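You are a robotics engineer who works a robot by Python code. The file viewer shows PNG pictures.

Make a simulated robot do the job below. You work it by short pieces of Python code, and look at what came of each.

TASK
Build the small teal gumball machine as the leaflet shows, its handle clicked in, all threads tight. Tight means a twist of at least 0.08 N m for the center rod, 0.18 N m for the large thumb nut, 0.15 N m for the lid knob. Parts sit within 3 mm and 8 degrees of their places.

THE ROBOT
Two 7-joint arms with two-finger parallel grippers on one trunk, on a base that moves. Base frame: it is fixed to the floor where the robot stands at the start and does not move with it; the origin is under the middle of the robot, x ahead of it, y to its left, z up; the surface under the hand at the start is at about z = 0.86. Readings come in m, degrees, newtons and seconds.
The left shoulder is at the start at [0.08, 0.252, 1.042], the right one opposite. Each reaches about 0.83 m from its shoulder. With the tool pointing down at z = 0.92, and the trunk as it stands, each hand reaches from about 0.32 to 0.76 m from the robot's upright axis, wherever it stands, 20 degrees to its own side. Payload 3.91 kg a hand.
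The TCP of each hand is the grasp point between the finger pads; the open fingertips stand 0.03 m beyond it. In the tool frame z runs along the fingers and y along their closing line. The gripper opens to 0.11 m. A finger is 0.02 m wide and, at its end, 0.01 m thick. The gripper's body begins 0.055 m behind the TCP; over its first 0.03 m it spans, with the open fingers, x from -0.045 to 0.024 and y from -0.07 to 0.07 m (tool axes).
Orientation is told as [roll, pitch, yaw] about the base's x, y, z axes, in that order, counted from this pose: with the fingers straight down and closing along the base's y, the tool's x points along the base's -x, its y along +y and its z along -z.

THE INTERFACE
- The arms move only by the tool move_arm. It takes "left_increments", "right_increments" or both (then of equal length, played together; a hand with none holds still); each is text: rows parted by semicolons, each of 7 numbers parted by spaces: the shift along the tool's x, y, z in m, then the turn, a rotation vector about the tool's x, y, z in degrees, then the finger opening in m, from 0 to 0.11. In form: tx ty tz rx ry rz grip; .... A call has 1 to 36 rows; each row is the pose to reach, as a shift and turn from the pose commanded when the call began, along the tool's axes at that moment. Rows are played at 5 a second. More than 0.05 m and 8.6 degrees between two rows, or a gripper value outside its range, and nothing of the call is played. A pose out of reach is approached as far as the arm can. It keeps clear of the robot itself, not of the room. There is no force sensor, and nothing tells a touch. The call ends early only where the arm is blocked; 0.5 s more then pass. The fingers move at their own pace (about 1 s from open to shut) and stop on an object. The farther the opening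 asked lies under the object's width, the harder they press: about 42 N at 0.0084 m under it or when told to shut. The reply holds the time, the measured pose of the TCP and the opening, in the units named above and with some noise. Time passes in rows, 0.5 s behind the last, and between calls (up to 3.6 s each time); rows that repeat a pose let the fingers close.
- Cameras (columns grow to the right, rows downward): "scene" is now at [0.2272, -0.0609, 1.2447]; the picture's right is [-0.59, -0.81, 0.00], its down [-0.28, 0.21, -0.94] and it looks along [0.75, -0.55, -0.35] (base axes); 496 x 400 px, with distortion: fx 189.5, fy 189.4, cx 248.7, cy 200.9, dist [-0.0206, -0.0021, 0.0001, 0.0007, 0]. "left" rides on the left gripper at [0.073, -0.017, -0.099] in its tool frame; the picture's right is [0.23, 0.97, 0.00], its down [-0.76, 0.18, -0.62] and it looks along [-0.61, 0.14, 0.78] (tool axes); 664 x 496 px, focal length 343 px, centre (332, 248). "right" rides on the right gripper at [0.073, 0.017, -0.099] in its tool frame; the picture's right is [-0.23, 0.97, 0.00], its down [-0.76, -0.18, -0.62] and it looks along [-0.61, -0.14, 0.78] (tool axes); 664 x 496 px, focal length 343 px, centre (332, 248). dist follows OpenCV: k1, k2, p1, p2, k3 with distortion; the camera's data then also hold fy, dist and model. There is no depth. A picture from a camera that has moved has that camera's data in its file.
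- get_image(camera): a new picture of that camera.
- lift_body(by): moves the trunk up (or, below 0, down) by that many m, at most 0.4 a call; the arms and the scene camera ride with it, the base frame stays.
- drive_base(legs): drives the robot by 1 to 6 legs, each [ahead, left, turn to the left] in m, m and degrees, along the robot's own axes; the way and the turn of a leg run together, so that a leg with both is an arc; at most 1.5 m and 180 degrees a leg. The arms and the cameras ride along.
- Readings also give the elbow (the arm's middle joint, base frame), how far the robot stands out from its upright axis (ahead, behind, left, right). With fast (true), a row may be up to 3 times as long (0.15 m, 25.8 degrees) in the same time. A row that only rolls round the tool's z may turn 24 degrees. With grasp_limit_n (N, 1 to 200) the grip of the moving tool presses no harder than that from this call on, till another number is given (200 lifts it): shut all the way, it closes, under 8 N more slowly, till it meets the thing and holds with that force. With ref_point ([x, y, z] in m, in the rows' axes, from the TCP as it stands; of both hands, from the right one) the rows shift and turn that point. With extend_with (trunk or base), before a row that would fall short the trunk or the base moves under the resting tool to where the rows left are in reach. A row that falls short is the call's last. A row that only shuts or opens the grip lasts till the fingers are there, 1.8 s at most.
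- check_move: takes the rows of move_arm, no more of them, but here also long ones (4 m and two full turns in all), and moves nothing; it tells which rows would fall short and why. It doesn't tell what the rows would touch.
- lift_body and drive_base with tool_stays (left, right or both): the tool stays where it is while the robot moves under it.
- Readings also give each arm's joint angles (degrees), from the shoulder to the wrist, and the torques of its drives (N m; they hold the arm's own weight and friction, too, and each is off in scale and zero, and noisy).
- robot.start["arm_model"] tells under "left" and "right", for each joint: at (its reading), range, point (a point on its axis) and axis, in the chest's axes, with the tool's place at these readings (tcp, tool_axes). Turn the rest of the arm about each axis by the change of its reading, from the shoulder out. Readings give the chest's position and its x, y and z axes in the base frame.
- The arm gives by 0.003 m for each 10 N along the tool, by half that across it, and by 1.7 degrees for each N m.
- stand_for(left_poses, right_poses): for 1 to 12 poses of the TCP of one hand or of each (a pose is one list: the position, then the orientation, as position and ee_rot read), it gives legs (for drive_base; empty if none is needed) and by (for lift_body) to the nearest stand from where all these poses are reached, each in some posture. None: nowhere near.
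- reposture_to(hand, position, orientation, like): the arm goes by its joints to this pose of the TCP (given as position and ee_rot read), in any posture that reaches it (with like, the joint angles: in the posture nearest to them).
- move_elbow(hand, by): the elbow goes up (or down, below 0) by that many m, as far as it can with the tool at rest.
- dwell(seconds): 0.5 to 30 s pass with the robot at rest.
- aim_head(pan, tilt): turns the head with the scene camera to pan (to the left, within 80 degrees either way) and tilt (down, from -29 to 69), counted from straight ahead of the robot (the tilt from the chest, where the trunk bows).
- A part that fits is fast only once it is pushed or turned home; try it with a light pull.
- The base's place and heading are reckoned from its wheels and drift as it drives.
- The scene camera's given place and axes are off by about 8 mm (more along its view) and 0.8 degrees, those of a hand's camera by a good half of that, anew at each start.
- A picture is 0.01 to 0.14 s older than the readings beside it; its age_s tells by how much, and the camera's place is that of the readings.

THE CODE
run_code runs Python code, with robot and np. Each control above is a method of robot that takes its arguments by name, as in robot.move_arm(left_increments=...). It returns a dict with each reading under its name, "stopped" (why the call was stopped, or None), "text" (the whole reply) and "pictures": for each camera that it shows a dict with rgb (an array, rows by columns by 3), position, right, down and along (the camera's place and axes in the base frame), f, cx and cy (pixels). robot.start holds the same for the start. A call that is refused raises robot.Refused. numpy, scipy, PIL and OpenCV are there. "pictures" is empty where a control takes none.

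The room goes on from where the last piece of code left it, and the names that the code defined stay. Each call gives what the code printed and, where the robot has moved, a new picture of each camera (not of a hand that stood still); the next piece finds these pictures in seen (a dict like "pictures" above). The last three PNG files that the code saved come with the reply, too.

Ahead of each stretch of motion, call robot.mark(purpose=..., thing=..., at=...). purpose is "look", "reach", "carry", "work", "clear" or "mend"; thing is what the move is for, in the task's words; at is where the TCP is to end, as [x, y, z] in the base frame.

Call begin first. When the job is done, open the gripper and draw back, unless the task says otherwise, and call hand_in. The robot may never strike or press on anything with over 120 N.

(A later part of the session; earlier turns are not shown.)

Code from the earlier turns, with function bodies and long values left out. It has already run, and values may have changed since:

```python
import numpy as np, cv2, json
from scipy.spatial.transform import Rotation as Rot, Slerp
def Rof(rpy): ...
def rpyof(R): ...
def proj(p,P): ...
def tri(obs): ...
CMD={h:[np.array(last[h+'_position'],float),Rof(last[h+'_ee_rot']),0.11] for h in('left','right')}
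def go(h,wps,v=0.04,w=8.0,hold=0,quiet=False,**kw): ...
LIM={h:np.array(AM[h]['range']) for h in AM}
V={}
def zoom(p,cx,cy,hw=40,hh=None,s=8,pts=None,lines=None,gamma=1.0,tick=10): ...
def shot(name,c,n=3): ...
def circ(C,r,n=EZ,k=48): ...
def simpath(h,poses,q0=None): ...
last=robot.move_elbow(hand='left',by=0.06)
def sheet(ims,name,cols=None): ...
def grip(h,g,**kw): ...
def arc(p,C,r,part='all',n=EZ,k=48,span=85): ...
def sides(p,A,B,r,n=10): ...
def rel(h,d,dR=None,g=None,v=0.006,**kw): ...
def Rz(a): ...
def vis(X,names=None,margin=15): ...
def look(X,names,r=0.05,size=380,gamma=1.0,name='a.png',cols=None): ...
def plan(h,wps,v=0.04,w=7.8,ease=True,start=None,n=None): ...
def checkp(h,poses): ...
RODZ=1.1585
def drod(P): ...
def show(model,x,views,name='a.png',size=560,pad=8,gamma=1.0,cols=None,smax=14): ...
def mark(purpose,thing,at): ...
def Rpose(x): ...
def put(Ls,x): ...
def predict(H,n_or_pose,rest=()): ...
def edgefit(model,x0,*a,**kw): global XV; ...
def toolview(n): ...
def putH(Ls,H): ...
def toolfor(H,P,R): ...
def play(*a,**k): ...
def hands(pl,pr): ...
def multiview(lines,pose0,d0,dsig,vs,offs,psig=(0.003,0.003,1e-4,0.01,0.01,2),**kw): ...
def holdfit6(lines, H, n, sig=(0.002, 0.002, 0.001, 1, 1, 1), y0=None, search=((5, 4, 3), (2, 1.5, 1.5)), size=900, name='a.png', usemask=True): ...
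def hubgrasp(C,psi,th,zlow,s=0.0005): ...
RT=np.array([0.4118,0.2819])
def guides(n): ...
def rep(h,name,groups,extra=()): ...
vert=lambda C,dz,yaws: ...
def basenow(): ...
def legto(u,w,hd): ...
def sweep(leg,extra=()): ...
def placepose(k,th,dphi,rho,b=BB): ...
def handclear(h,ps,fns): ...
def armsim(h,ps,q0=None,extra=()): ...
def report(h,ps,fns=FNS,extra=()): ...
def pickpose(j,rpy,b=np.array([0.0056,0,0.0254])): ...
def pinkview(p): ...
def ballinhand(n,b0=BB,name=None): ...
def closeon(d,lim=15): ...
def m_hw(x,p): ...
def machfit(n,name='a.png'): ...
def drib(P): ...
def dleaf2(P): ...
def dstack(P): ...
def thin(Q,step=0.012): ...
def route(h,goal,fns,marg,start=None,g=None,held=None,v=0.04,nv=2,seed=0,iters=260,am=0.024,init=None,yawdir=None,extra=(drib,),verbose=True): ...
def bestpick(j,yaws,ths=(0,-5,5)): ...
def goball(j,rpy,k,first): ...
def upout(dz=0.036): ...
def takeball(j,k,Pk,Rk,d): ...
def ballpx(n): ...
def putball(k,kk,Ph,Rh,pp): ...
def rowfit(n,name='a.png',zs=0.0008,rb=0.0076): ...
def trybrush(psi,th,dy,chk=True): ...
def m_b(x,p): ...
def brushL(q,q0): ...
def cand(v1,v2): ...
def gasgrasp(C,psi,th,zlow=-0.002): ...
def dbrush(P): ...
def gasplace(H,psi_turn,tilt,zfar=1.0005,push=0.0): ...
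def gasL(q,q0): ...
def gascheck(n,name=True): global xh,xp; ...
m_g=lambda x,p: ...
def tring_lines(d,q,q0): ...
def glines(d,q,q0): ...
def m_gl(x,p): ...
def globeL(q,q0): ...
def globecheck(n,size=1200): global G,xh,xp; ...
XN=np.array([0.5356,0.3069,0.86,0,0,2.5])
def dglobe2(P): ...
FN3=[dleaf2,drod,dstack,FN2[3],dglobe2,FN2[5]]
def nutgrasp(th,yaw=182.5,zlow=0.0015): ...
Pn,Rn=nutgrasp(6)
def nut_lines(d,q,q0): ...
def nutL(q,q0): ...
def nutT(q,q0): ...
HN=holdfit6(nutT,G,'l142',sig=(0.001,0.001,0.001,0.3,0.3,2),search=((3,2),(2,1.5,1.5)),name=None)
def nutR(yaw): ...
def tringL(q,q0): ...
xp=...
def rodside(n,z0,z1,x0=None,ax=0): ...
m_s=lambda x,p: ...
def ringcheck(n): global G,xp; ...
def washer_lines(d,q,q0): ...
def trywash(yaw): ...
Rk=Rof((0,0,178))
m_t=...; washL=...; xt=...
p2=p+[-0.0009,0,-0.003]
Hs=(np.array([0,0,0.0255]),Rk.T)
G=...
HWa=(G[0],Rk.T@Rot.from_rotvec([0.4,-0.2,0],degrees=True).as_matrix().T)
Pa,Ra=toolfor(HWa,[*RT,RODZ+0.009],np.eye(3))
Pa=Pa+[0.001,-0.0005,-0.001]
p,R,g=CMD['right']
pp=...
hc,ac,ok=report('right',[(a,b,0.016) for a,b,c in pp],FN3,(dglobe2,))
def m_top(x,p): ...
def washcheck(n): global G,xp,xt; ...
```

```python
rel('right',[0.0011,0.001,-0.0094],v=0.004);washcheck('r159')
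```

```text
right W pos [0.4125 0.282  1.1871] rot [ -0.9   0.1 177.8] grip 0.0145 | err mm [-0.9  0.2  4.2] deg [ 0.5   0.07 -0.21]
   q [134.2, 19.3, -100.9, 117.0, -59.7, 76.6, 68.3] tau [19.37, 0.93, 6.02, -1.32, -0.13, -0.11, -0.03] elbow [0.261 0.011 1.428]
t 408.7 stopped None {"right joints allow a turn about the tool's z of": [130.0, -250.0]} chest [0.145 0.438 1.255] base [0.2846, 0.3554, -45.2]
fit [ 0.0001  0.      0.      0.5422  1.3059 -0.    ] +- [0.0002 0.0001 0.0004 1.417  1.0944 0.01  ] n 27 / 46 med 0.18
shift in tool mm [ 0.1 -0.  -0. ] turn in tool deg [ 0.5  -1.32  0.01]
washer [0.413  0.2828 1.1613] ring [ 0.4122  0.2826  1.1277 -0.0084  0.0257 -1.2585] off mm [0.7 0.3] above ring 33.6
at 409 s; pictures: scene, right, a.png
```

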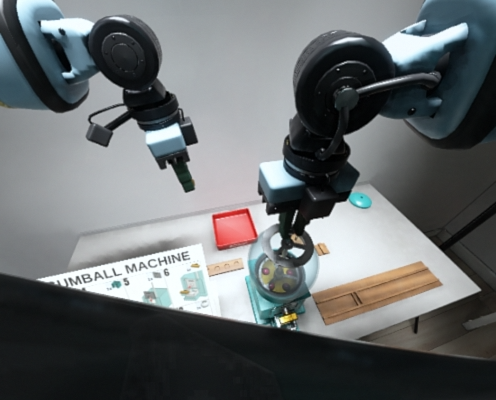

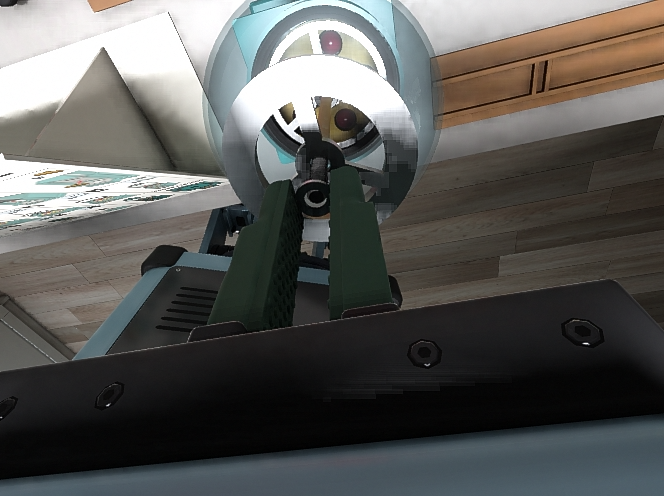

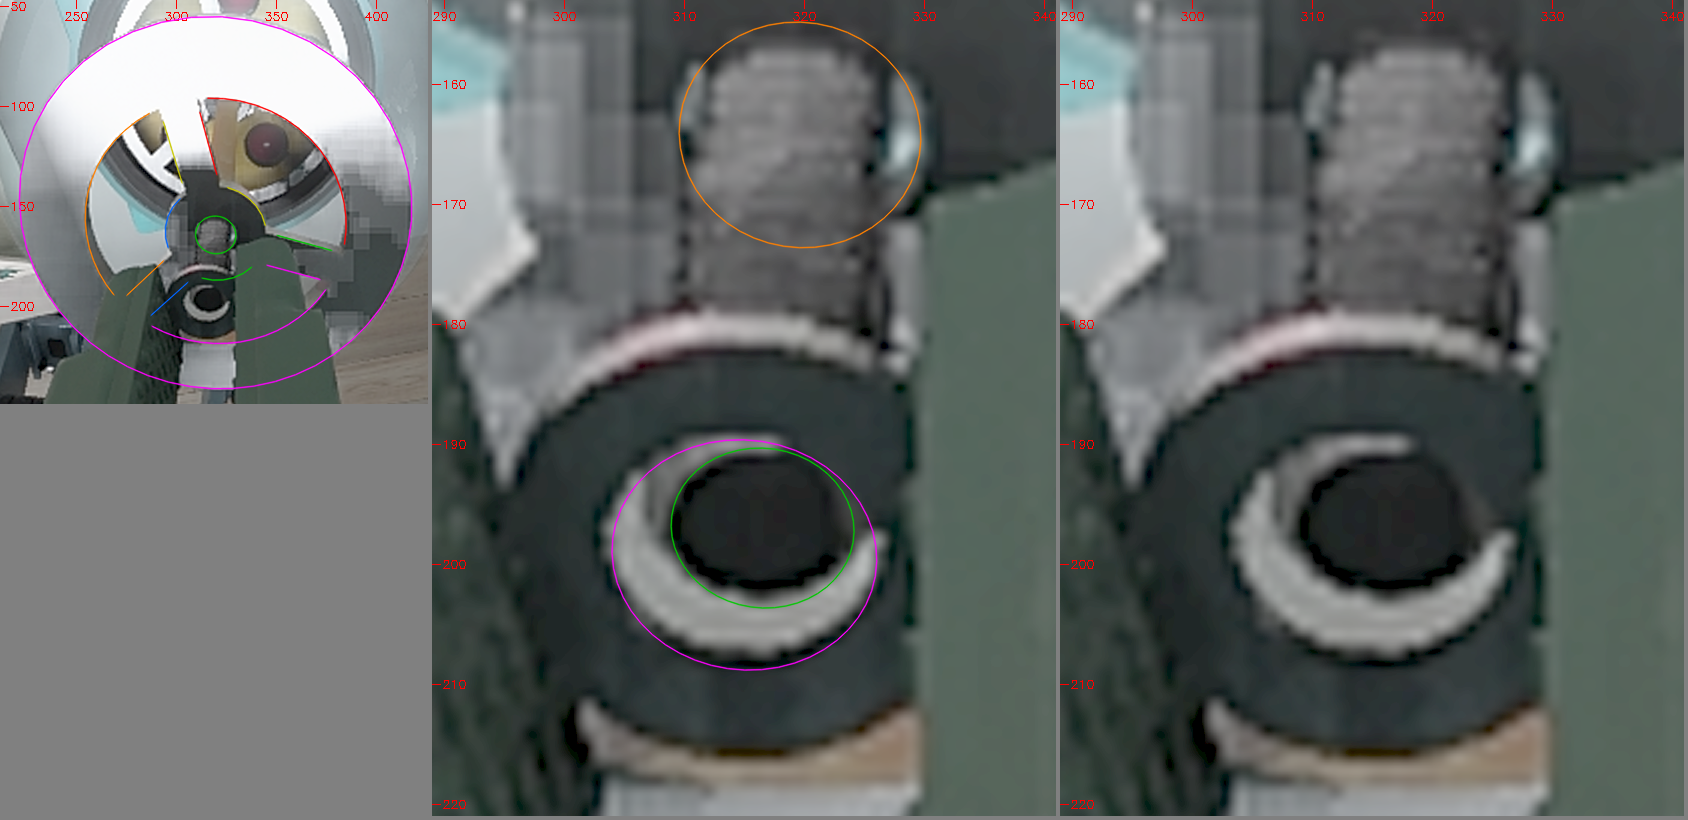

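```python
p,R,g=CMD['right'];d=np.array([-0.0005,-0.0002,0])
go('right',[(p+d+[0,0,-0.001],None,None,0.0012),(p+d+[0,0,-0.008],None,None,0.0018)]);washcheck('r160')
```

```text
right W pos [0.4111 0.2821 1.1781] rot [ -0.9   0.1 177.8] grip 0.0145 | err mm [-1.8  0.5  3.2] deg [ 0.5   0.07 -0.21]
   q [133.5, 19.2, -101.5, 117.7, -60.8, 75.7, 69.0] tau [19.87, 1.57, 6.62, -1.01, -0.03, -0.09, -0.05] elbow [0.262 0.007 1.425]
t 410.1 stopped None {"right joints allow a turn about the tool's z of": [130.0, -250.0]} chest [0.145 0.438 1.255] base [0.2846, 0.3554, -45.2]
fit [ 0.0001  0.0001  0.0001 -0.2788  0.7526 -0.    ] +- [0.0002 0.0002 0.0004 1.6912 1.2327 0.01  ] n 20 / 46 med 0.23
shift in tool mm [ 0.1 -0.1 -0.1] turn in tool deg [-0.3  -0.74  0.  ]
washer [0.4115 0.2829 1.1523] ring [ 0.4117  0.2824  1.1273  0.0671  0.0785 -1.2625] off mm [-0.1  0.5] above ring 25.1
at 410 s; pictures: scene, right, a.png
```

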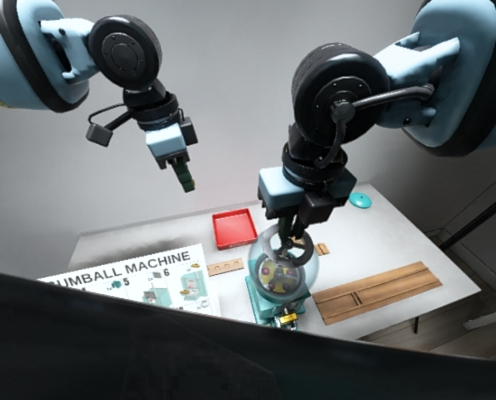

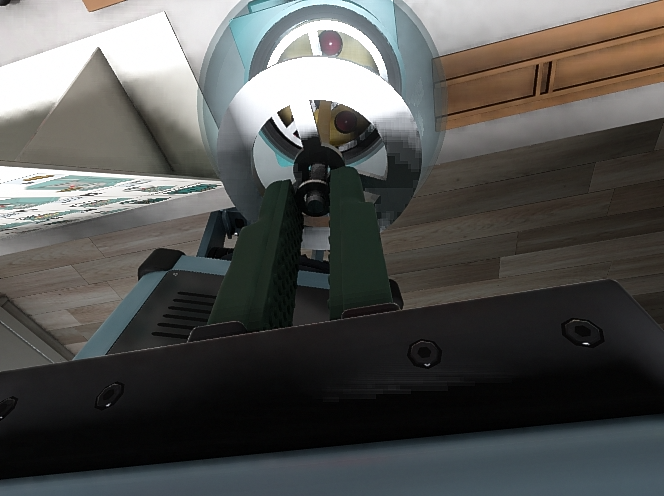

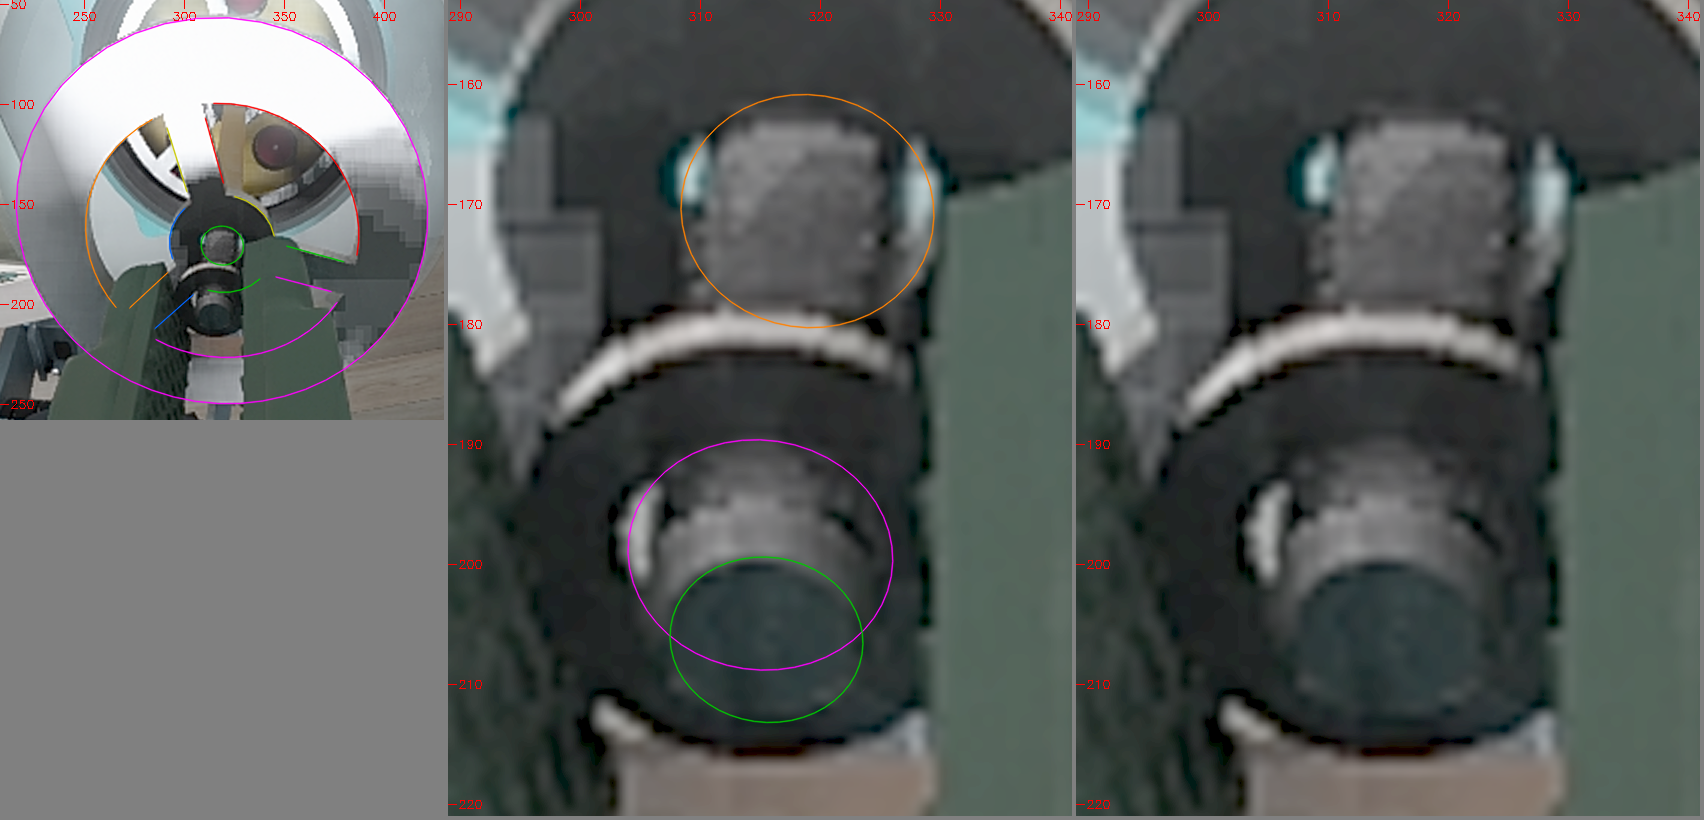

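```python
p,R,g=CMD['right']
go('right',[(p+[0,-0.0004,-0.015],None,None,0.005),(p+[0,-0.0004,-0.0192],None,None,0.003)]);washcheck('r161')
C=np.array([0.655,-0.205,0.87]);vv=vis(C);print([(float(a),b,c) for a,b,c in vv][:30])
look(C,[b for a,b,c in vv[:8]],r=0.06,size=450,name='b.png',cols=4);
r=robot.get_image(camera='scene');print([k for k in r if k!='text'])
```

```text
right W pos [0.4111 0.2811 1.1602] rot [ -0.9   0.1 177.8] grip 0.0145 | err mm [-1.8 -0.1  4.5] deg [ 0.5   0.07 -0.21]
   q [132.3, 18.7, -104.0, 118.8, -62.9, 73.0, 69.5] tau [20.0, 1.9, 6.42, -0.49, -0.11, -0.09, 0.0] elbow [0.263 0.012 1.421]
t 411.6 stopped None {"right joints allow a turn about the tool's z of": [130.0, -250.0]} chest [0.143 0.439 1.255] base [0.2846, 0.3554, -45.2]
fit [ 0.0001  0.     -0.0001 -0.5934 -0.7189  0.    ] +- [0.0002 0.0002 0.0004 1.6625 1.7111 0.01  ] n 14 / 46 med 0.19
shift in tool mm [ 0.1 -0.   0.1] turn in tool deg [-0.57  0.74 -0.01]
washer [0.4116 0.2819 1.1344] ring [ 0.4113  0.2823  1.1284  0.1765  0.094  -1.1338] off mm [ 0.3 -0.4] above ring 6.1
[(0.24, 'r71', 31), (0.24, 'r85', 31), (0.25, 'r74', 31), (0.27, 'r22', 79), (0.33, 'r21', 71), (0.34, 'r27', 37), (0.34, 'r91', 28), (0.34, 'r92', 29), (0.37, 'r33', 39), (0.54, 'r3', 48), (0.54, 'r4', 48), (0.54, 'r5', 48), (0.56, 'r6', 45), (0.58, 'r2', 43), (0.62, 'r1', 41), (0.69, 'r0', 36), (0.7, 'l100', 71), (0.7, 'l100b', 73), (0.7, 'l101', 73), (0.72, 'l102a', 68), (0.73, 'l46', 49), (0.87, 'l92', 59), (0.89, 'l71', 60), (0.89, 'l76', 60), (0.89, 'l77', 60), (0.89, 'l80', 60), (0.9, 'l75', 60), (0.9, 'l78', 60), (0.9, 'l79', 60), (0.9, 'l82', 60)]
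['stopped', 'taken', 'pictures']
at 412 s; pictures: scene, right, a.png, b.png
```

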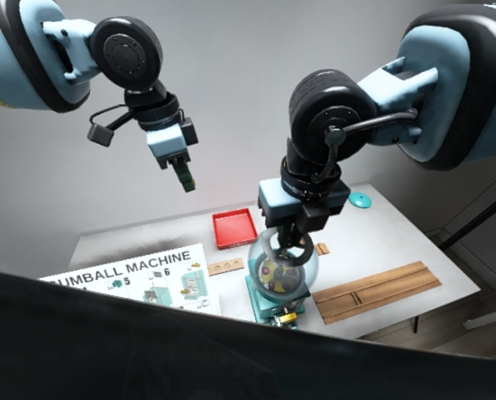

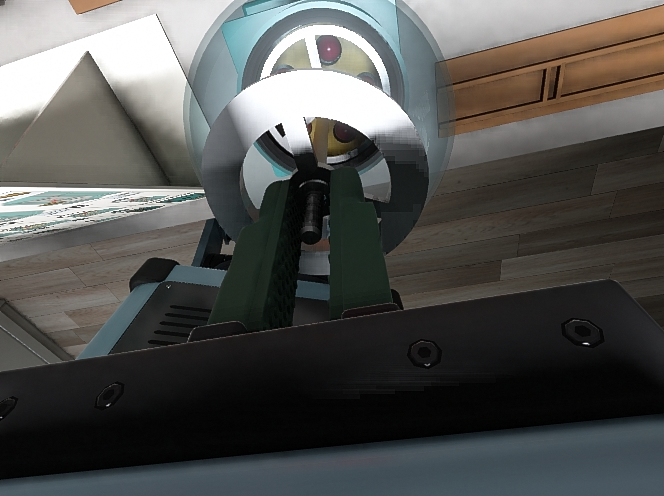

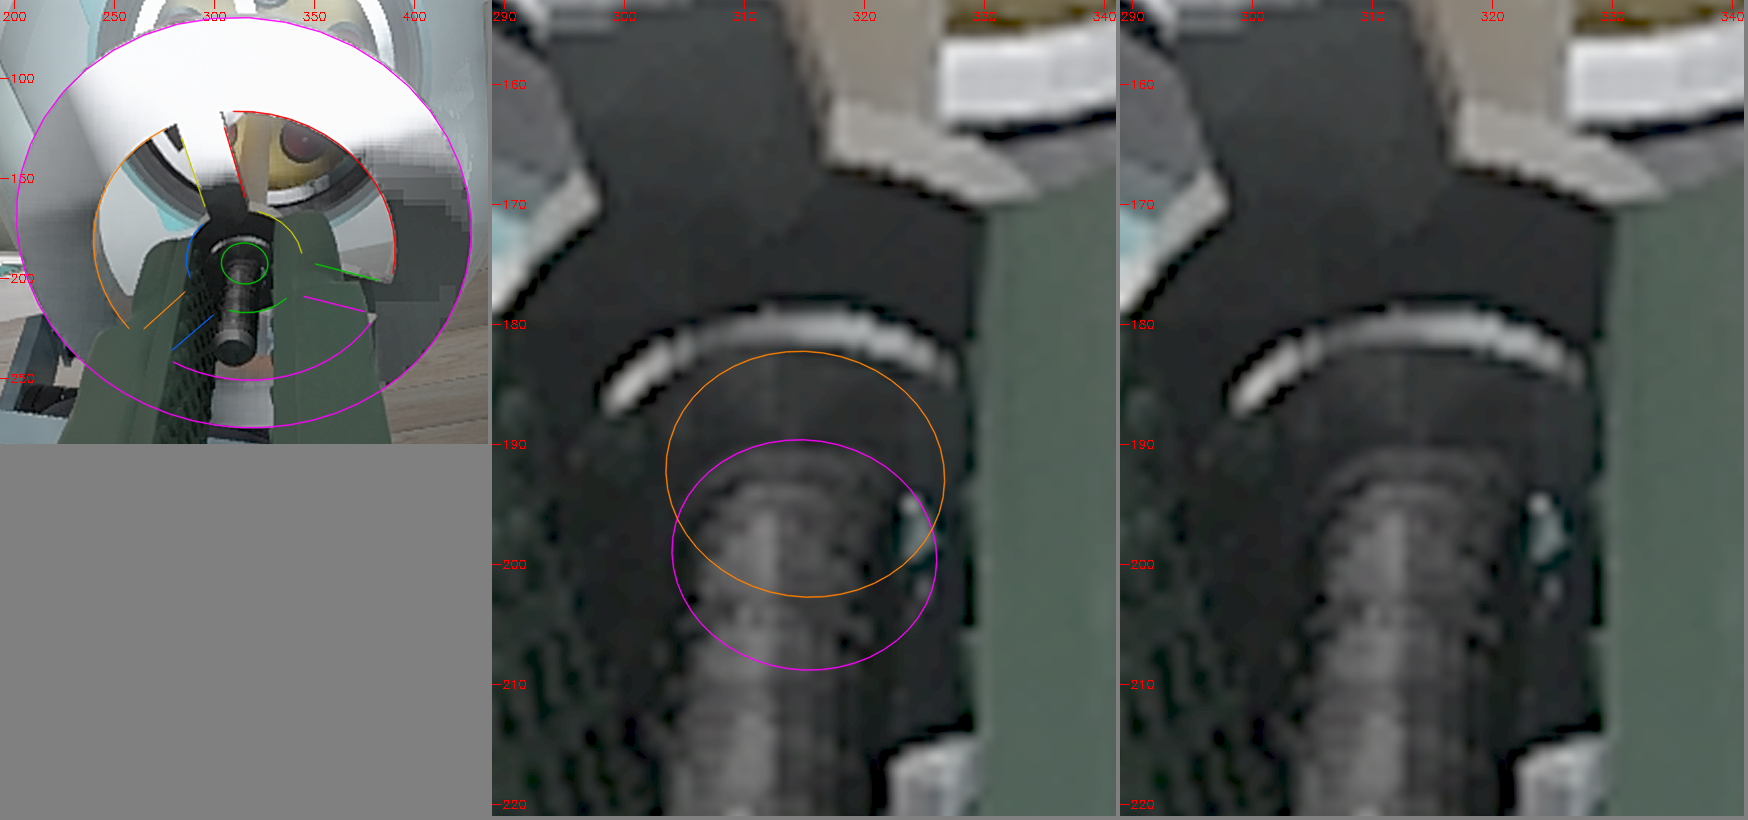

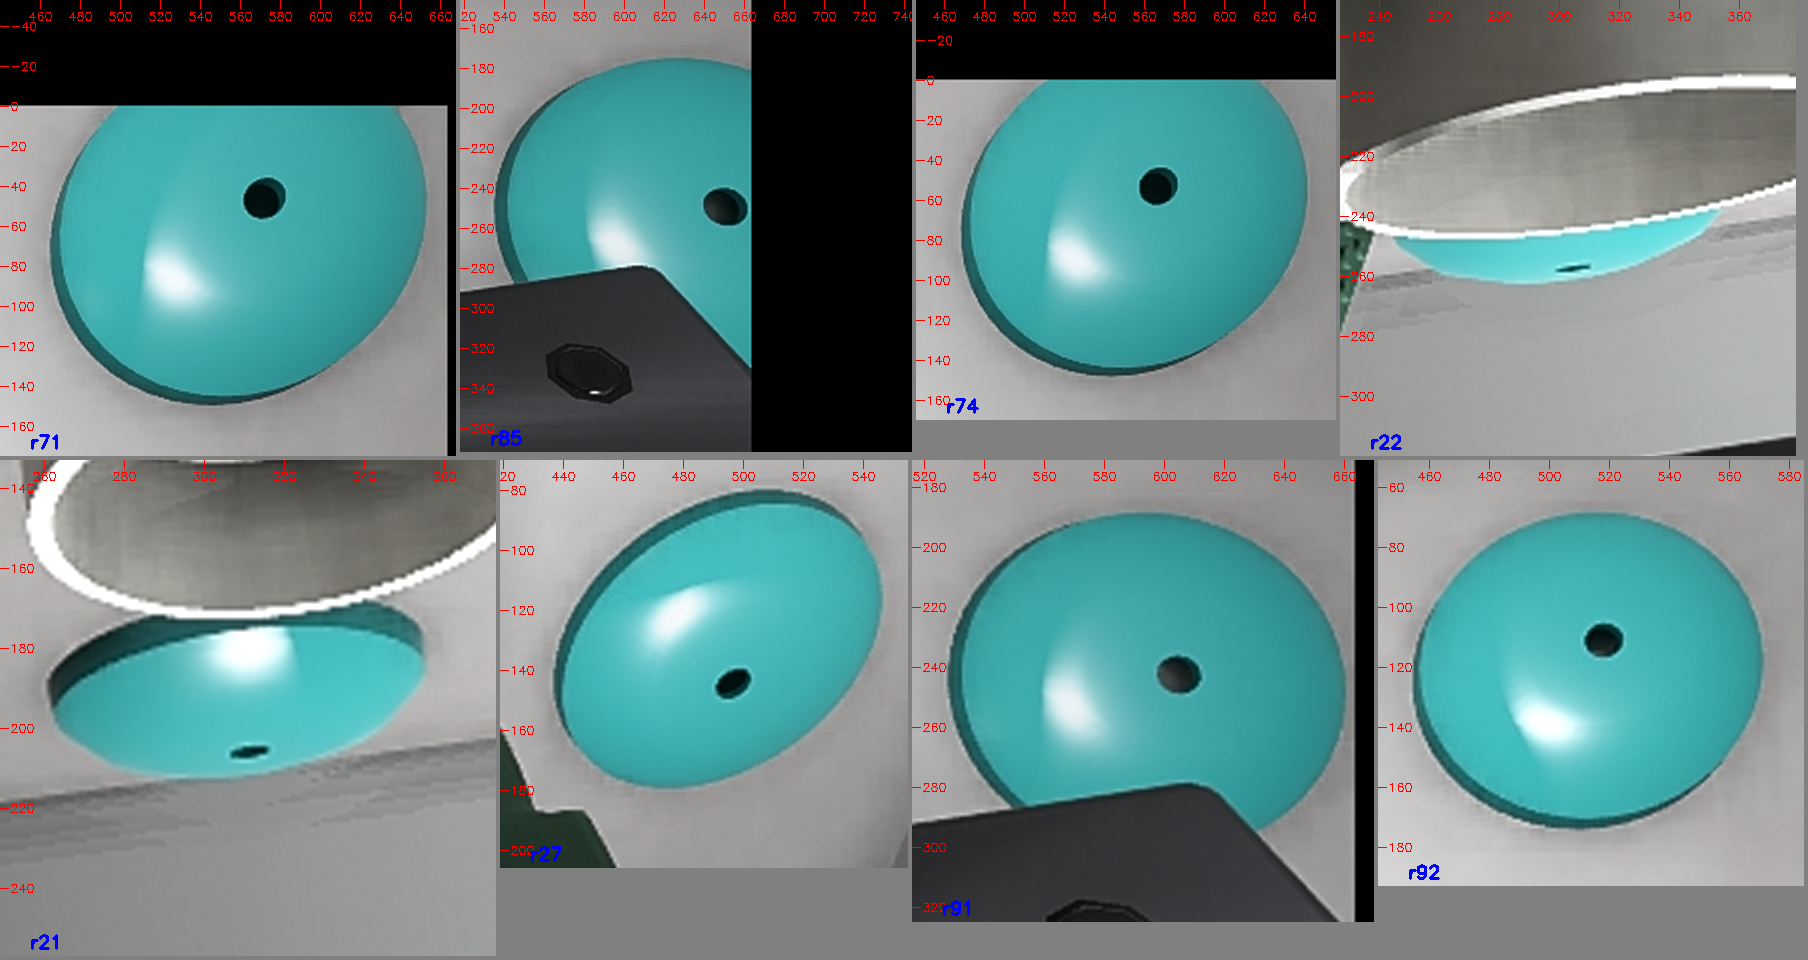

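```python
mark('clear','washer',CMD['right'][0]+[0,0,0.04]);grip('right',0.026,quiet=True);shot('r162','right',3)
X,res=tri([(V['r71'],572,46),(V['r74'],567,53),(V['r27'],496.5,144.5),(V['r21'],311.5,205.7),(V['r91'],605,242.5),(V['r92'],518,111)]);print(X,res)
def lid_lines(d,q,q0):
    R,hs,H,rb=d;P={'position':q};c=lambda z:np.array([0,0,z]);el=np.degrees(np.arctan2(q0[2],np.hypot(q0[0],q0[1])))
    o=[arc(P,c(0),R,'near',span=60,k=60),arc(P,c(hs),R,'near',span=50,k=60),circ(c(H),rb,k=20)]
    if el>45:o+=[arc(P,c(hs),R,'far',span=95,k=60)]
    return o
XL,DL,of_=multiview(lid_lines,[X[0],X[1],0.86,0,0,0],[0.046,0.005,X[2]-0.86,0.0048],[0.002,0.001,0.001,0.0005],['r71','r74','r27','r21','r91','r92'],[0.001]*6,psig=(0.002,0.002,1e-4,0.01,0.01,0.01),search=(6,4,3,2,1.5,1.5),size=560)
p=V['r162'];sheet([zoom(p,315,205,45,50,8,gamma=0.5)],'b.png')
```

```text
[ 0.6592 -0.2071  0.8794] [array([-1.3, -1.1]), array([-0.9, -2.8]), array([-1.5,  0.2]), array([-0.9,  0.2]), array([-0.2, -0.6]), array([1.5, 0.5])]
pose [ 0.66   -0.2077  0.86   -0.0018 -0.0015  0.    ] dims [0.0474 0.0014 0.0178 0.0048] 
offs mm [[-0.3, -0.5, 0.4], [-0.7, -0.9, -0.4], [0.9, 0.1, 0.8], [0.2, 1.1, 1.3], [-0.8, -0.4, -0.3], [0.9, 0.5, -0.6]]
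at 412 s; pictures: scene, right, a.png, b.png
```

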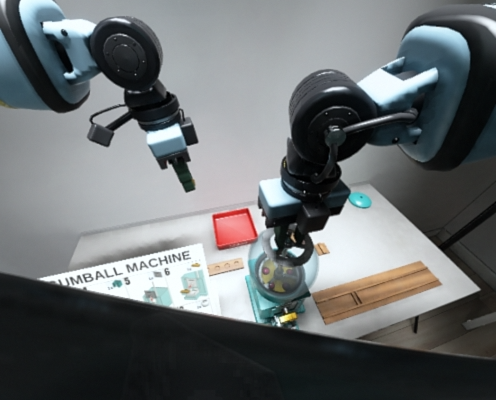

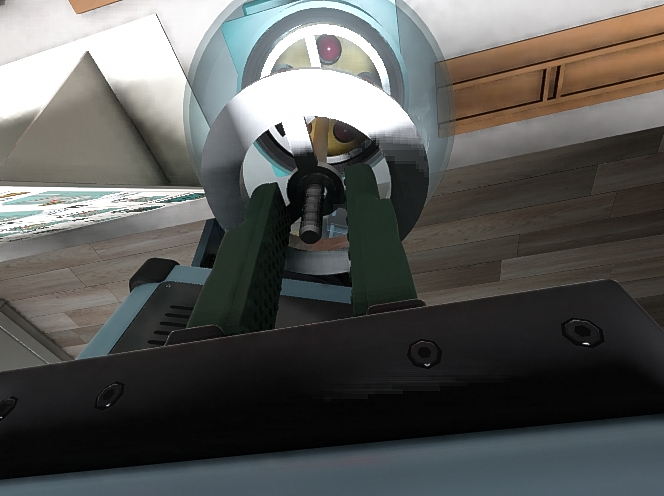

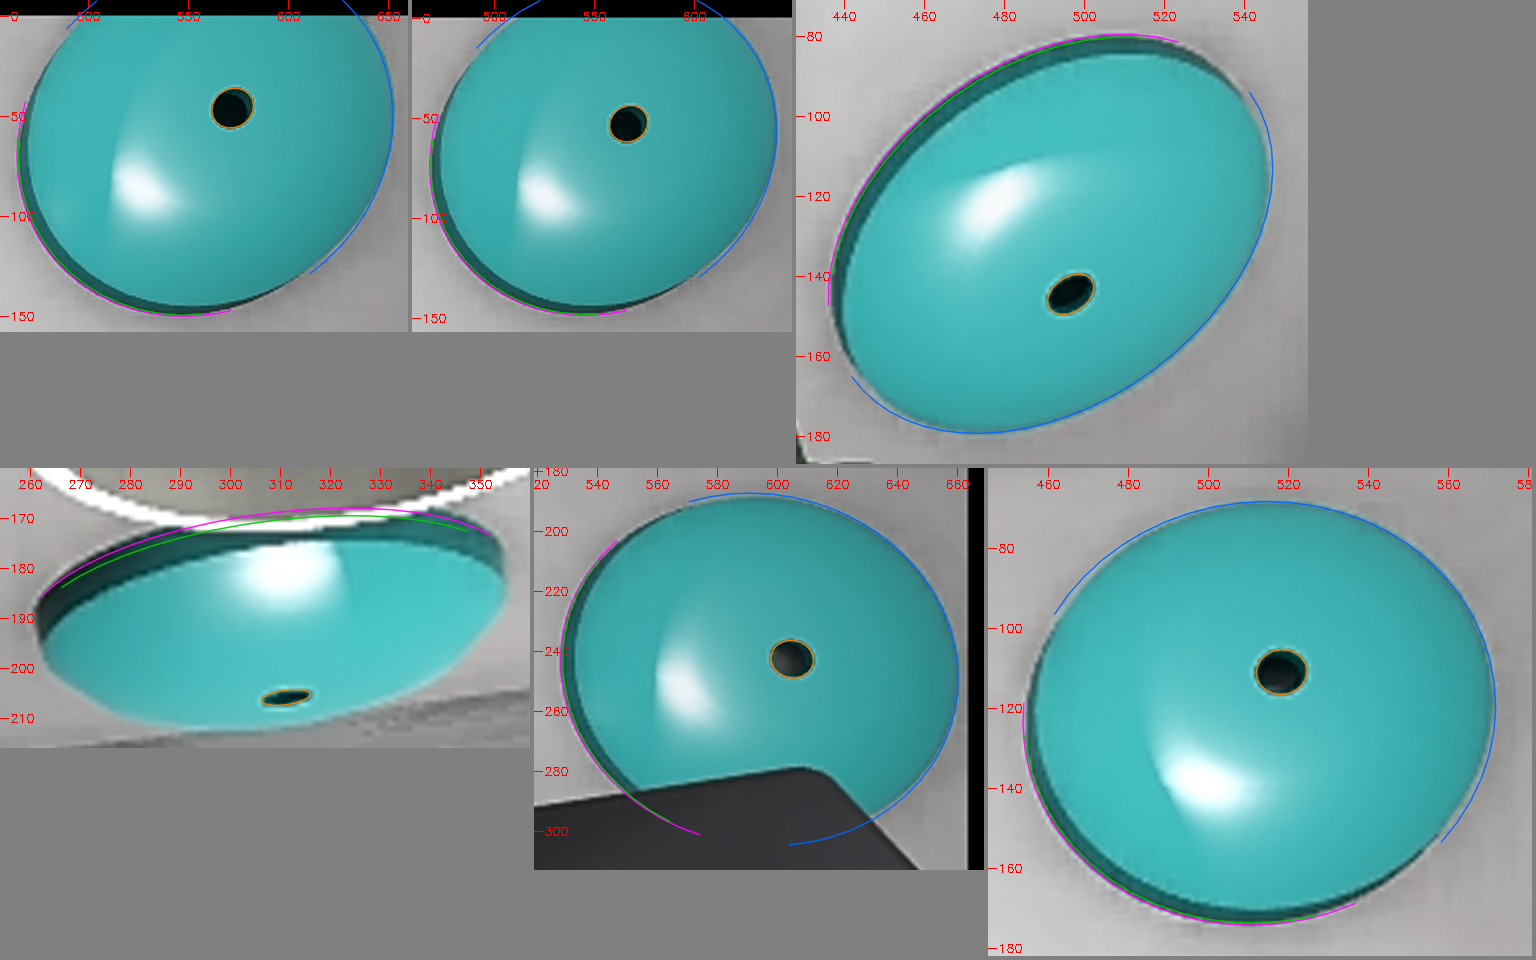

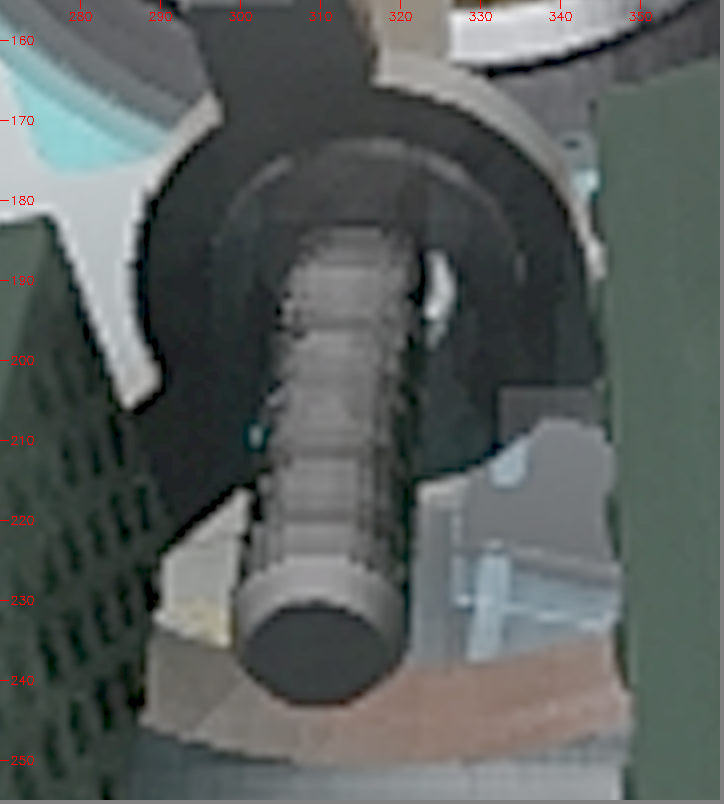

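```python
XL,DL,of_=multiview(lid_lines,[0.6597,-0.2074,0.86,0,0,0],[0.046,0.006,0.019,0.0048],[0.001,0.001,0.001,0.0005],['r71','r74','r27','r21','r91','r92'],[0.001]*6,psig=(0.002,0.002,1e-4,0.01,0.01,0.01),search=(2,2,1.5,1.5,1.2),size=420)
p,R,g=CMD['right']
for psi,th in[(130,0),(130,30),(130,45),(130,55),(145,45),(115,45)]:
    if th:P_,R_=hubgrasp(XL[:3],psi,th,0.001)
    else:P_,R_=XL[:3]+[0,0,0.031],Rof((0,0,psi))
    print(psi,th,P_.round(3));ps=plan('right',[(p+[0,0,0.05],None,0.03),((0.5,0.05,1.15),Rof((0,th*0.5,160)),0.1),(P_+[0,0,0.06],R_,0.1),(P_,R_,0.1)],v=0.049,ease=False);checkp('right',ps)
```

```text
pose [ 0.6582 -0.2062  0.86    0.0008  0.0009  0.    ] dims [0.0447 0.0088 0.0218 0.0047] 
offs mm [[-0.7, -0.7, 0.1], [-1.1, -1.2, -0.7], [1.3, 0.7, -0.1], [-0.6, -0.3, -1.6], [-0.0, 0.6, 0.5], [0.7, 1.2, 0.1]]
130 0 [ 0.658 -0.206  0.891]
right 15 rows: right hand would fall short: row 12, 13, 14, 15 (row 12: the arm is stretched; short by 0.032 m and 3.0 degrees; no clear posture reaches the last pose from here; it does with the base 0.1 m ahead and 0.0 to the left and the trunk moved by -0.15; with extend_with the robot looks for a place from which the rows are in reach)
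130 30 [ 0.654 -0.202  0.891]
right 15 rows: right hand would fall short: row 14, 15 (row 14: the arm is stretched; short by 0.005 m and 0.0 degrees; the last pose is in reach with the trunk moved by -0.1 m; with extend_with the robot looks for a place from which the rows are in reach)
130 45 [ 0.649 -0.196  0.889]
right 15 rows: every row is in reach
130 55 [ 0.646 -0.192  0.886]
right 15 rows: every row is in reach
145 45 [ 0.647 -0.198  0.889]
right 15 rows: every row is in reach
115 45 [ 0.652 -0.194  0.889]
right 15 rows: right hand would fall short: row 15 (row 15: the arm is stretched; short by 0.008 m and 0.0 degrees; the last pose is in reach with the trunk moved by -0.05 m; with extend_with the robot looks for a place from which the rows are in reach)
at 412 s; pictures: scene, a.png
```

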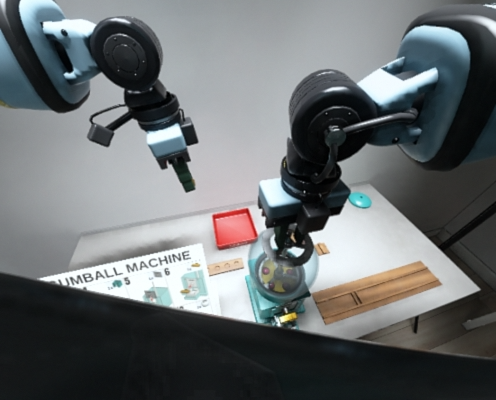

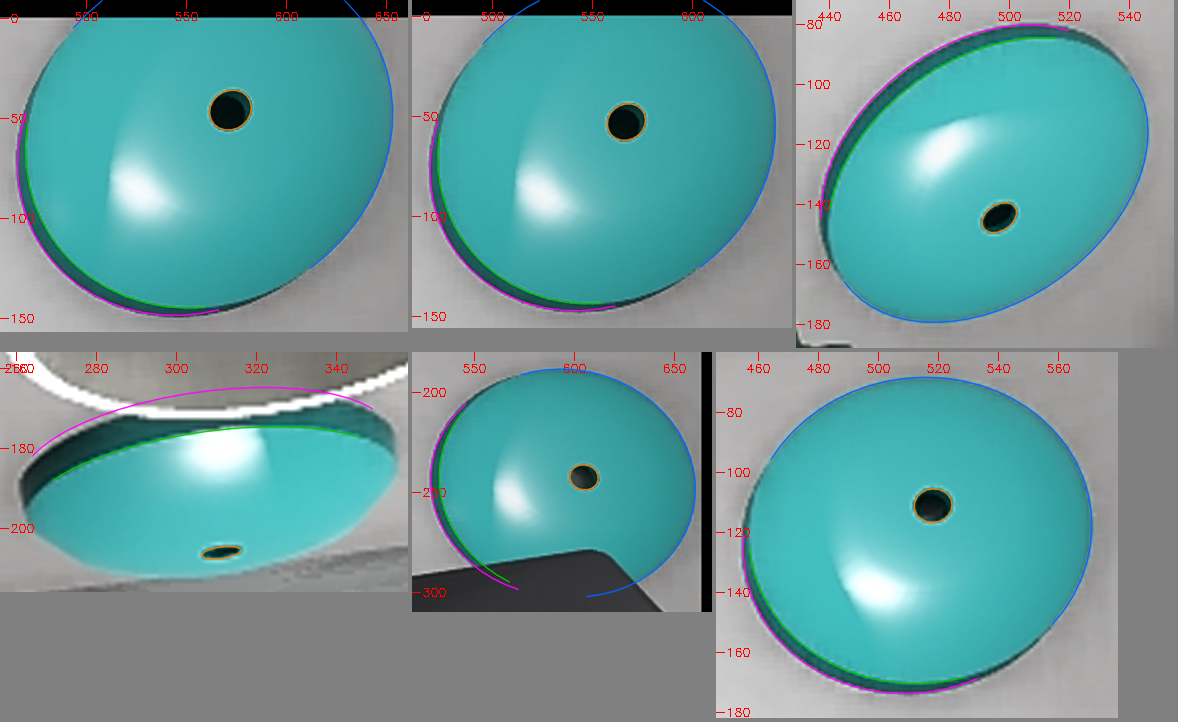

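```python
XL=np.array([0.6588,-0.2066,0.86,0,0,0]);DL=np.array([0.045,0.0078,0.0208,0.0047])
up=[(p+[0,0,z],R,0.026) for z in (0.007,0.022,0.042)]
for psi,th in[(142,48),(150,48),(160,48),(150,44)]:
    Pl,Rl=hubgrasp(XL[:3],psi,th,0.001)
    pr=plan('right',[(p+[0.015,-0.04,0.05],None,0.03),((0.53,0.03,1.12),Rof((0,th*0.45,168)),0.07),(Pl+[-0.01,0.012,0.08],Rl,0.106),(Pl+[0,0,0.035],Rl,0.106,0.022)],v=0.04,start=up[-1],ease=False)
    full=up+pr+[(Pl+[0.003,-0.004,-0.006],Rl,0.1)];o=simpath('right',full);Q=np.array([a[0] for a in o]);m=np.minimum(Q-LIM['right'][:,0],LIM['right'][:,1]-Q)
    print(psi,th,'err',max(a[1] for a in o).round(3),'margin',m.min(0).round(0),'j6',Q[::2,5].round(0),Q[-1].round(0));checkp('right',full)
```

```text
142 48 err 0.0 margin [35. 42. 26. 26. 35. 35. 96.] j6 [74. 78. 79. 75. 69. 61. 53. 45. 37. 30. 21.] [  85.   22. -120.   35. -120.   21.   67.]
right 21 rows: every row is in reach
150 48 err 0.0 margin [ 35.  42.  27.  26.  39.  35. 103.] j6 [74. 78. 79. 74. 69. 61. 52. 42. 31. 23. 15.] [  85.   24. -120.   35. -107.   15.   48.]
right 21 rows: every row is in reach
160 48 err 0.0 margin [ 35.  42.  28.  26.  53.  35. 103.] j6 [74. 78. 79. 74. 69. 61. 50. 38. 25. 16. 16.] [  80.   26. -103.   31.  -77.   16.   -3.]
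right 21 rows: every row is in reach
150 44 err 0.0 margin [ 35.  42.  27.  26.  52.  35. 103.] j6 [74. 78. 79. 75. 70. 62. 53. 44. 33. 26. 21.] [  83.   23. -112.   29.  -92.   21.   27.]
right 21 rows: every row is in reach
at 412 s; pictures: scene
```

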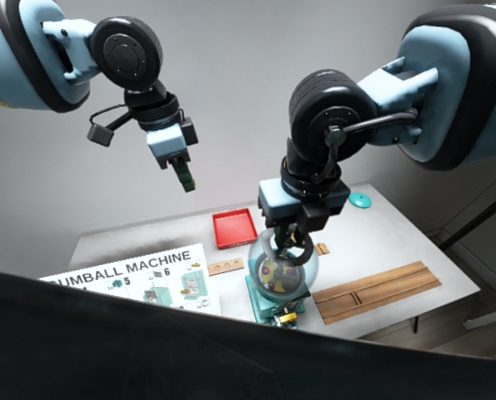

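```python
Pl,Rl=hubgrasp(XL[:3],144,46,0.001);HL0=(Rl.T@(XL[:3]-Pl),Rl.T)
pr=plan('right',[(p+[0.015,-0.04,0.05],None,0.03),((0.53,0.03,1.12),Rof((0,20,166)),0.07),(Pl+[-0.01,0.012,0.08],Rl,0.106),(Pl+[0,0,0.038],Rl,0.106,0.022)],v=0.04,start=up[-1],ease=False);pr=pr[:-1]+plan('right',[pr[-1]],v=0.012,start=pr[-2])
hc,ac,ok=report('right',up[2:]+pr,FN3,(dglobe2,))
if ok and hc.min()>0.008:
    mark('clear','washer',up[-1][0]);play(right=up+pr[:1],quiet=True)
    mark('reach','teal lid',Pl+[0,0,0.038]);play(right=pr[1:]);shot('r163','right',4)
print(last['left_joint angles'],CMD['left'][0],HN[0])
YN0=340
Ra=nutR(YN0)@Rn.T@Rz(XN[5])@HN[1].T;print(rpyof(Ra));Pa=np.array([*RT,RODZ+0.012])-Ra@HN[0]+[-0.002,0.0015,0]
pl=plan('left',[(Pa+[0.05,0.05,0.016],nutR(320),None),(Pa+[0.006,0.006,0.008],Ra,None,0.025),(Pa,Ra,None,0.008)],v=0.035)
report('left',[(a,b,0.025) for a,b,c in pl],FN3,(drib,dglobe2));print(len(pl))
```

```text
right hand min [0.133 0.012 0.139 0.272 0.039 0.221] at [0 0 4 6 2 0] | arm 0.118 at 0 err 0.0 margin [ 35.  42.  25.  28.  41.  35. 103.] q [  92.   28. -121.   47. -117.   26.   63.]
right 19 rows: every row is in reach
right W pos [ 0.6455 -0.1965  0.9284] rot [ -0.5  46.  143.5] grip 0.1057 | err mm [-1.9  1.8  2.1] deg [ 0.28 -0.21 -0.15]
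   q [91.5, 29.0, -118.0, 48.7, -120.3, 27.5, 64.6] tau [31.25, 0.48, 5.37, -0.03, -0.31, -0.35, 0.04] elbow [ 0.263 -0.053  1.198]
t 417.5 stopped None {"right joints allow a turn about the tool's z of": [150.0, -250.0]} chest [0.141 0.439 1.256] base [0.2846, 0.3554, -45.2]
[135.9, 45.6, -109.4, 116.9, 115.1, -79.9, 6.2] [0.57 0.44 1.2 ] [ 0.0012 -0.0003  0.0332]
[  0.006   -6.0586 -19.1123]
left hand min [0.075 0.015 0.162 0.284 0.048 0.225] at [ 2 10 10  0 10 10] | arm 0.124 at 10 err 0.0 margin [21. 29. 37. 25. 35. 36. 77.] q [ 148.    6. -110.  111.  129.  -66.   95.]
left 11 rows: every row is in reach
11
at 417 s; pictures: scene, right
```

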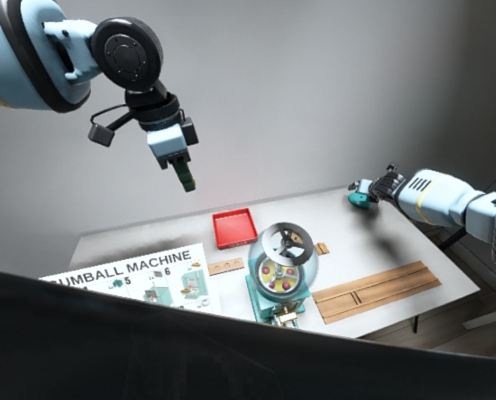

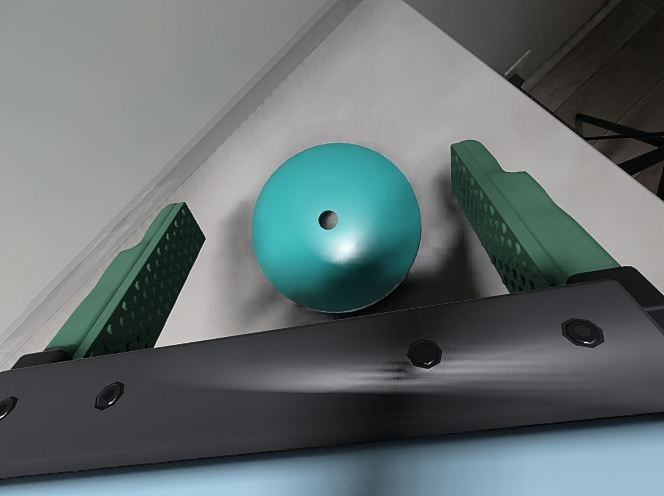

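```python
def nutcheck(n,H=None,img=True):
    global xp,xt,G
    H=HN if H is None else H
    shot(n,'left',5);G=holdfit6(nutL,H,n,sig=(0.0005,0.0005,0.0005,0.5,0.5,2),search=((2,1.5,1.5),),name=None);xp=predict(H,n)
    xt=np.array([0.412,0.283,1.1278,0,0,-1.3])
    for s in((8,6,4,3),(2,1.5,1.5)):xt=edgefit(m_t,xt,[n],[0.002,0.002,0.002,0.2,0.2,1],search=s,verbose=False)
    print('nut',xp,'ring',xt,'off mm',((xp[:2]-xt[:2])*1e3).round(1),'above rod top',round((xp[2]-xt[2]-0.0307)*1e3,1))
    if img:
        p=V[n];L=[proj(p,l) for l in [circ(xt[:3]+[0,0,0.0307],0.0031),circ(xt[:3],0.0048)]+sides(p,xt[:3],xt[:3]+[0,0,0.029],0.0039,4)+put(nutL(None,Rpose(xp).T@(p['position']-xp[:3])),xp)];u,v=proj(p,xp[:3])[0]
        sheet(show(m_t,xt,[n],size=600,name=None,gamma=0.6)+[zoom(p,u,v-8,36,48,9,gamma=0.5,lines=L),zoom(p,u,v-8,36,48,9,gamma=0.5)],'a.png',3)
mark('carry','brass thumb nut',Pa-[0,0,0.013]);play(left=pl);nutcheck('l164')
```

```text
left W pos [0.4086 0.283  1.2028] rot [ -0.2  -6.1 -18.9] grip 0.0242 | err mm [ 0.9 -1.4 -0.9] deg [-0.21  0.03  0.18]
   q [147.6, 6.3, -109.0, 111.1, 127.7, -66.8, 95.4] tau [12.18, 5.75, 5.74, -4.33, -0.08, -0.04, -0.02] elbow [0.473 0.563 1.492]
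t 420.0 stopped None {"left joints allow a turn about the tool's z of": [280.0, -50.0]} chest [0.141 0.438 1.256] base [0.2846, 0.3554, -45.2]
fit [-0.0001 -0.      0.      0.0631 -0.0922 -0.2615] +- [0.0002 0.0001 0.0003 0.4488 0.4077 1.3489] n 47 / 61 med 0.1
shift in tool mm [-0.1  0.  -0. ] turn in tool deg [0.09 0.09 0.25]
nut [  0.4107   0.2819   1.1696  -0.2072   0.0273 160.1783] ring [ 0.4116  0.2817  1.1281  0.0053 -0.0862 -1.2412] off mm [-1.   0.2] above rod top 10.8
at 420 s; pictures: scene, left, a.png
```

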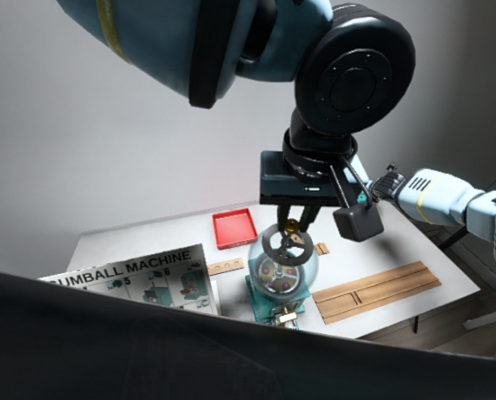

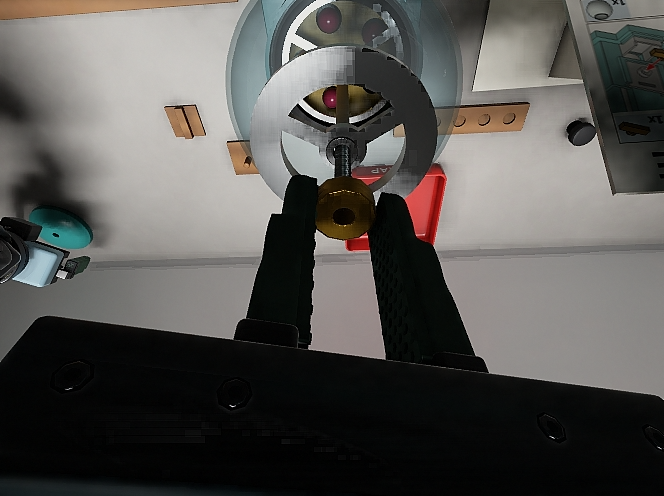

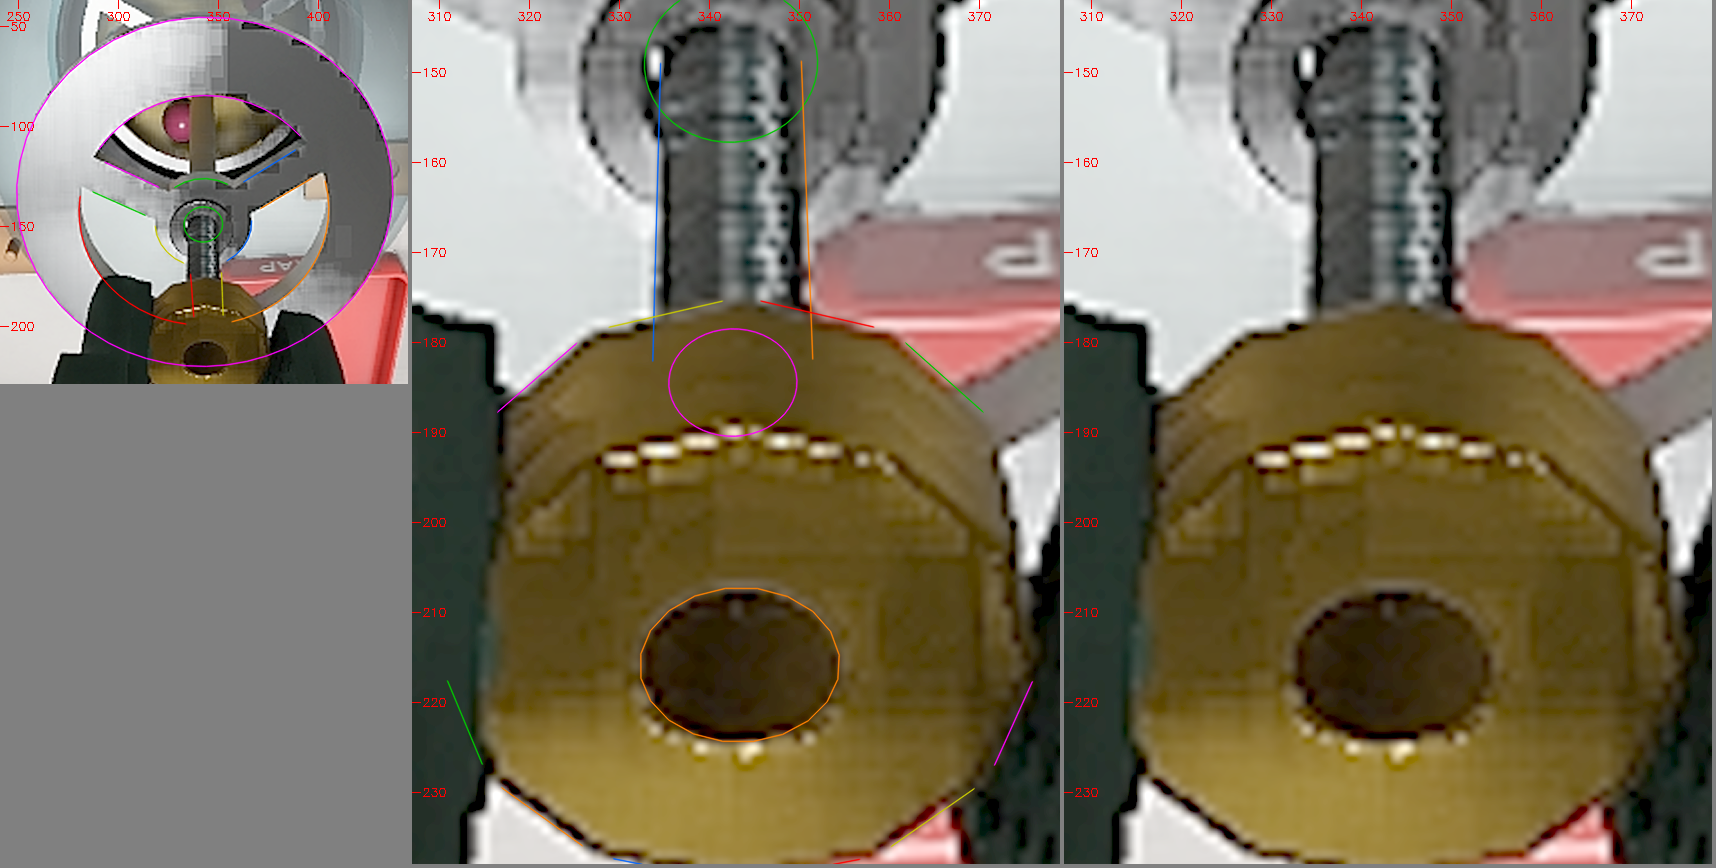

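```python
rel('left',[0.0009,-0.0002,-0.0096],v=0.004);nutcheck('l165')
```

```text
left W pos [0.4104 0.2823 1.1936] rot [ -0.3  -6.1 -19. ] grip 0.0242 | err mm [ 1.8 -1.9 -0.5] deg [-0.3   0.06  0.07]
   q [146.9, 6.0, -109.6, 111.6, 126.7, -65.8, 96.0] tau [12.17, 4.78, 5.42, -4.14, -0.04, -0.02, 0.01] elbow [0.475 0.563 1.492]
t 421.1 stopped None {"left joints allow a turn about the tool's z of": [280.0, -50.0]} chest [0.141 0.438 1.256] base [0.2846, 0.3554, -45.2]
fit [-0.      0.      0.0001  0.0367 -0.0782  0.0538] +- [0.0002 0.0001 0.0003 0.4521 0.4093 1.3638] n 47 / 61 med 0.09
shift in tool mm [-0.  -0.  -0.1] turn in tool deg [ 0.03  0.08 -0.06]
nut [  0.4124   0.2811   1.1604  -0.3011   0.0601 160.0677] ring [ 0.4118  0.2814  1.1275 -0.1243  0.046  -1.2215] off mm [ 0.6 -0.3] above rod top 2.2
at 421 s; pictures: scene, left, a.png
```

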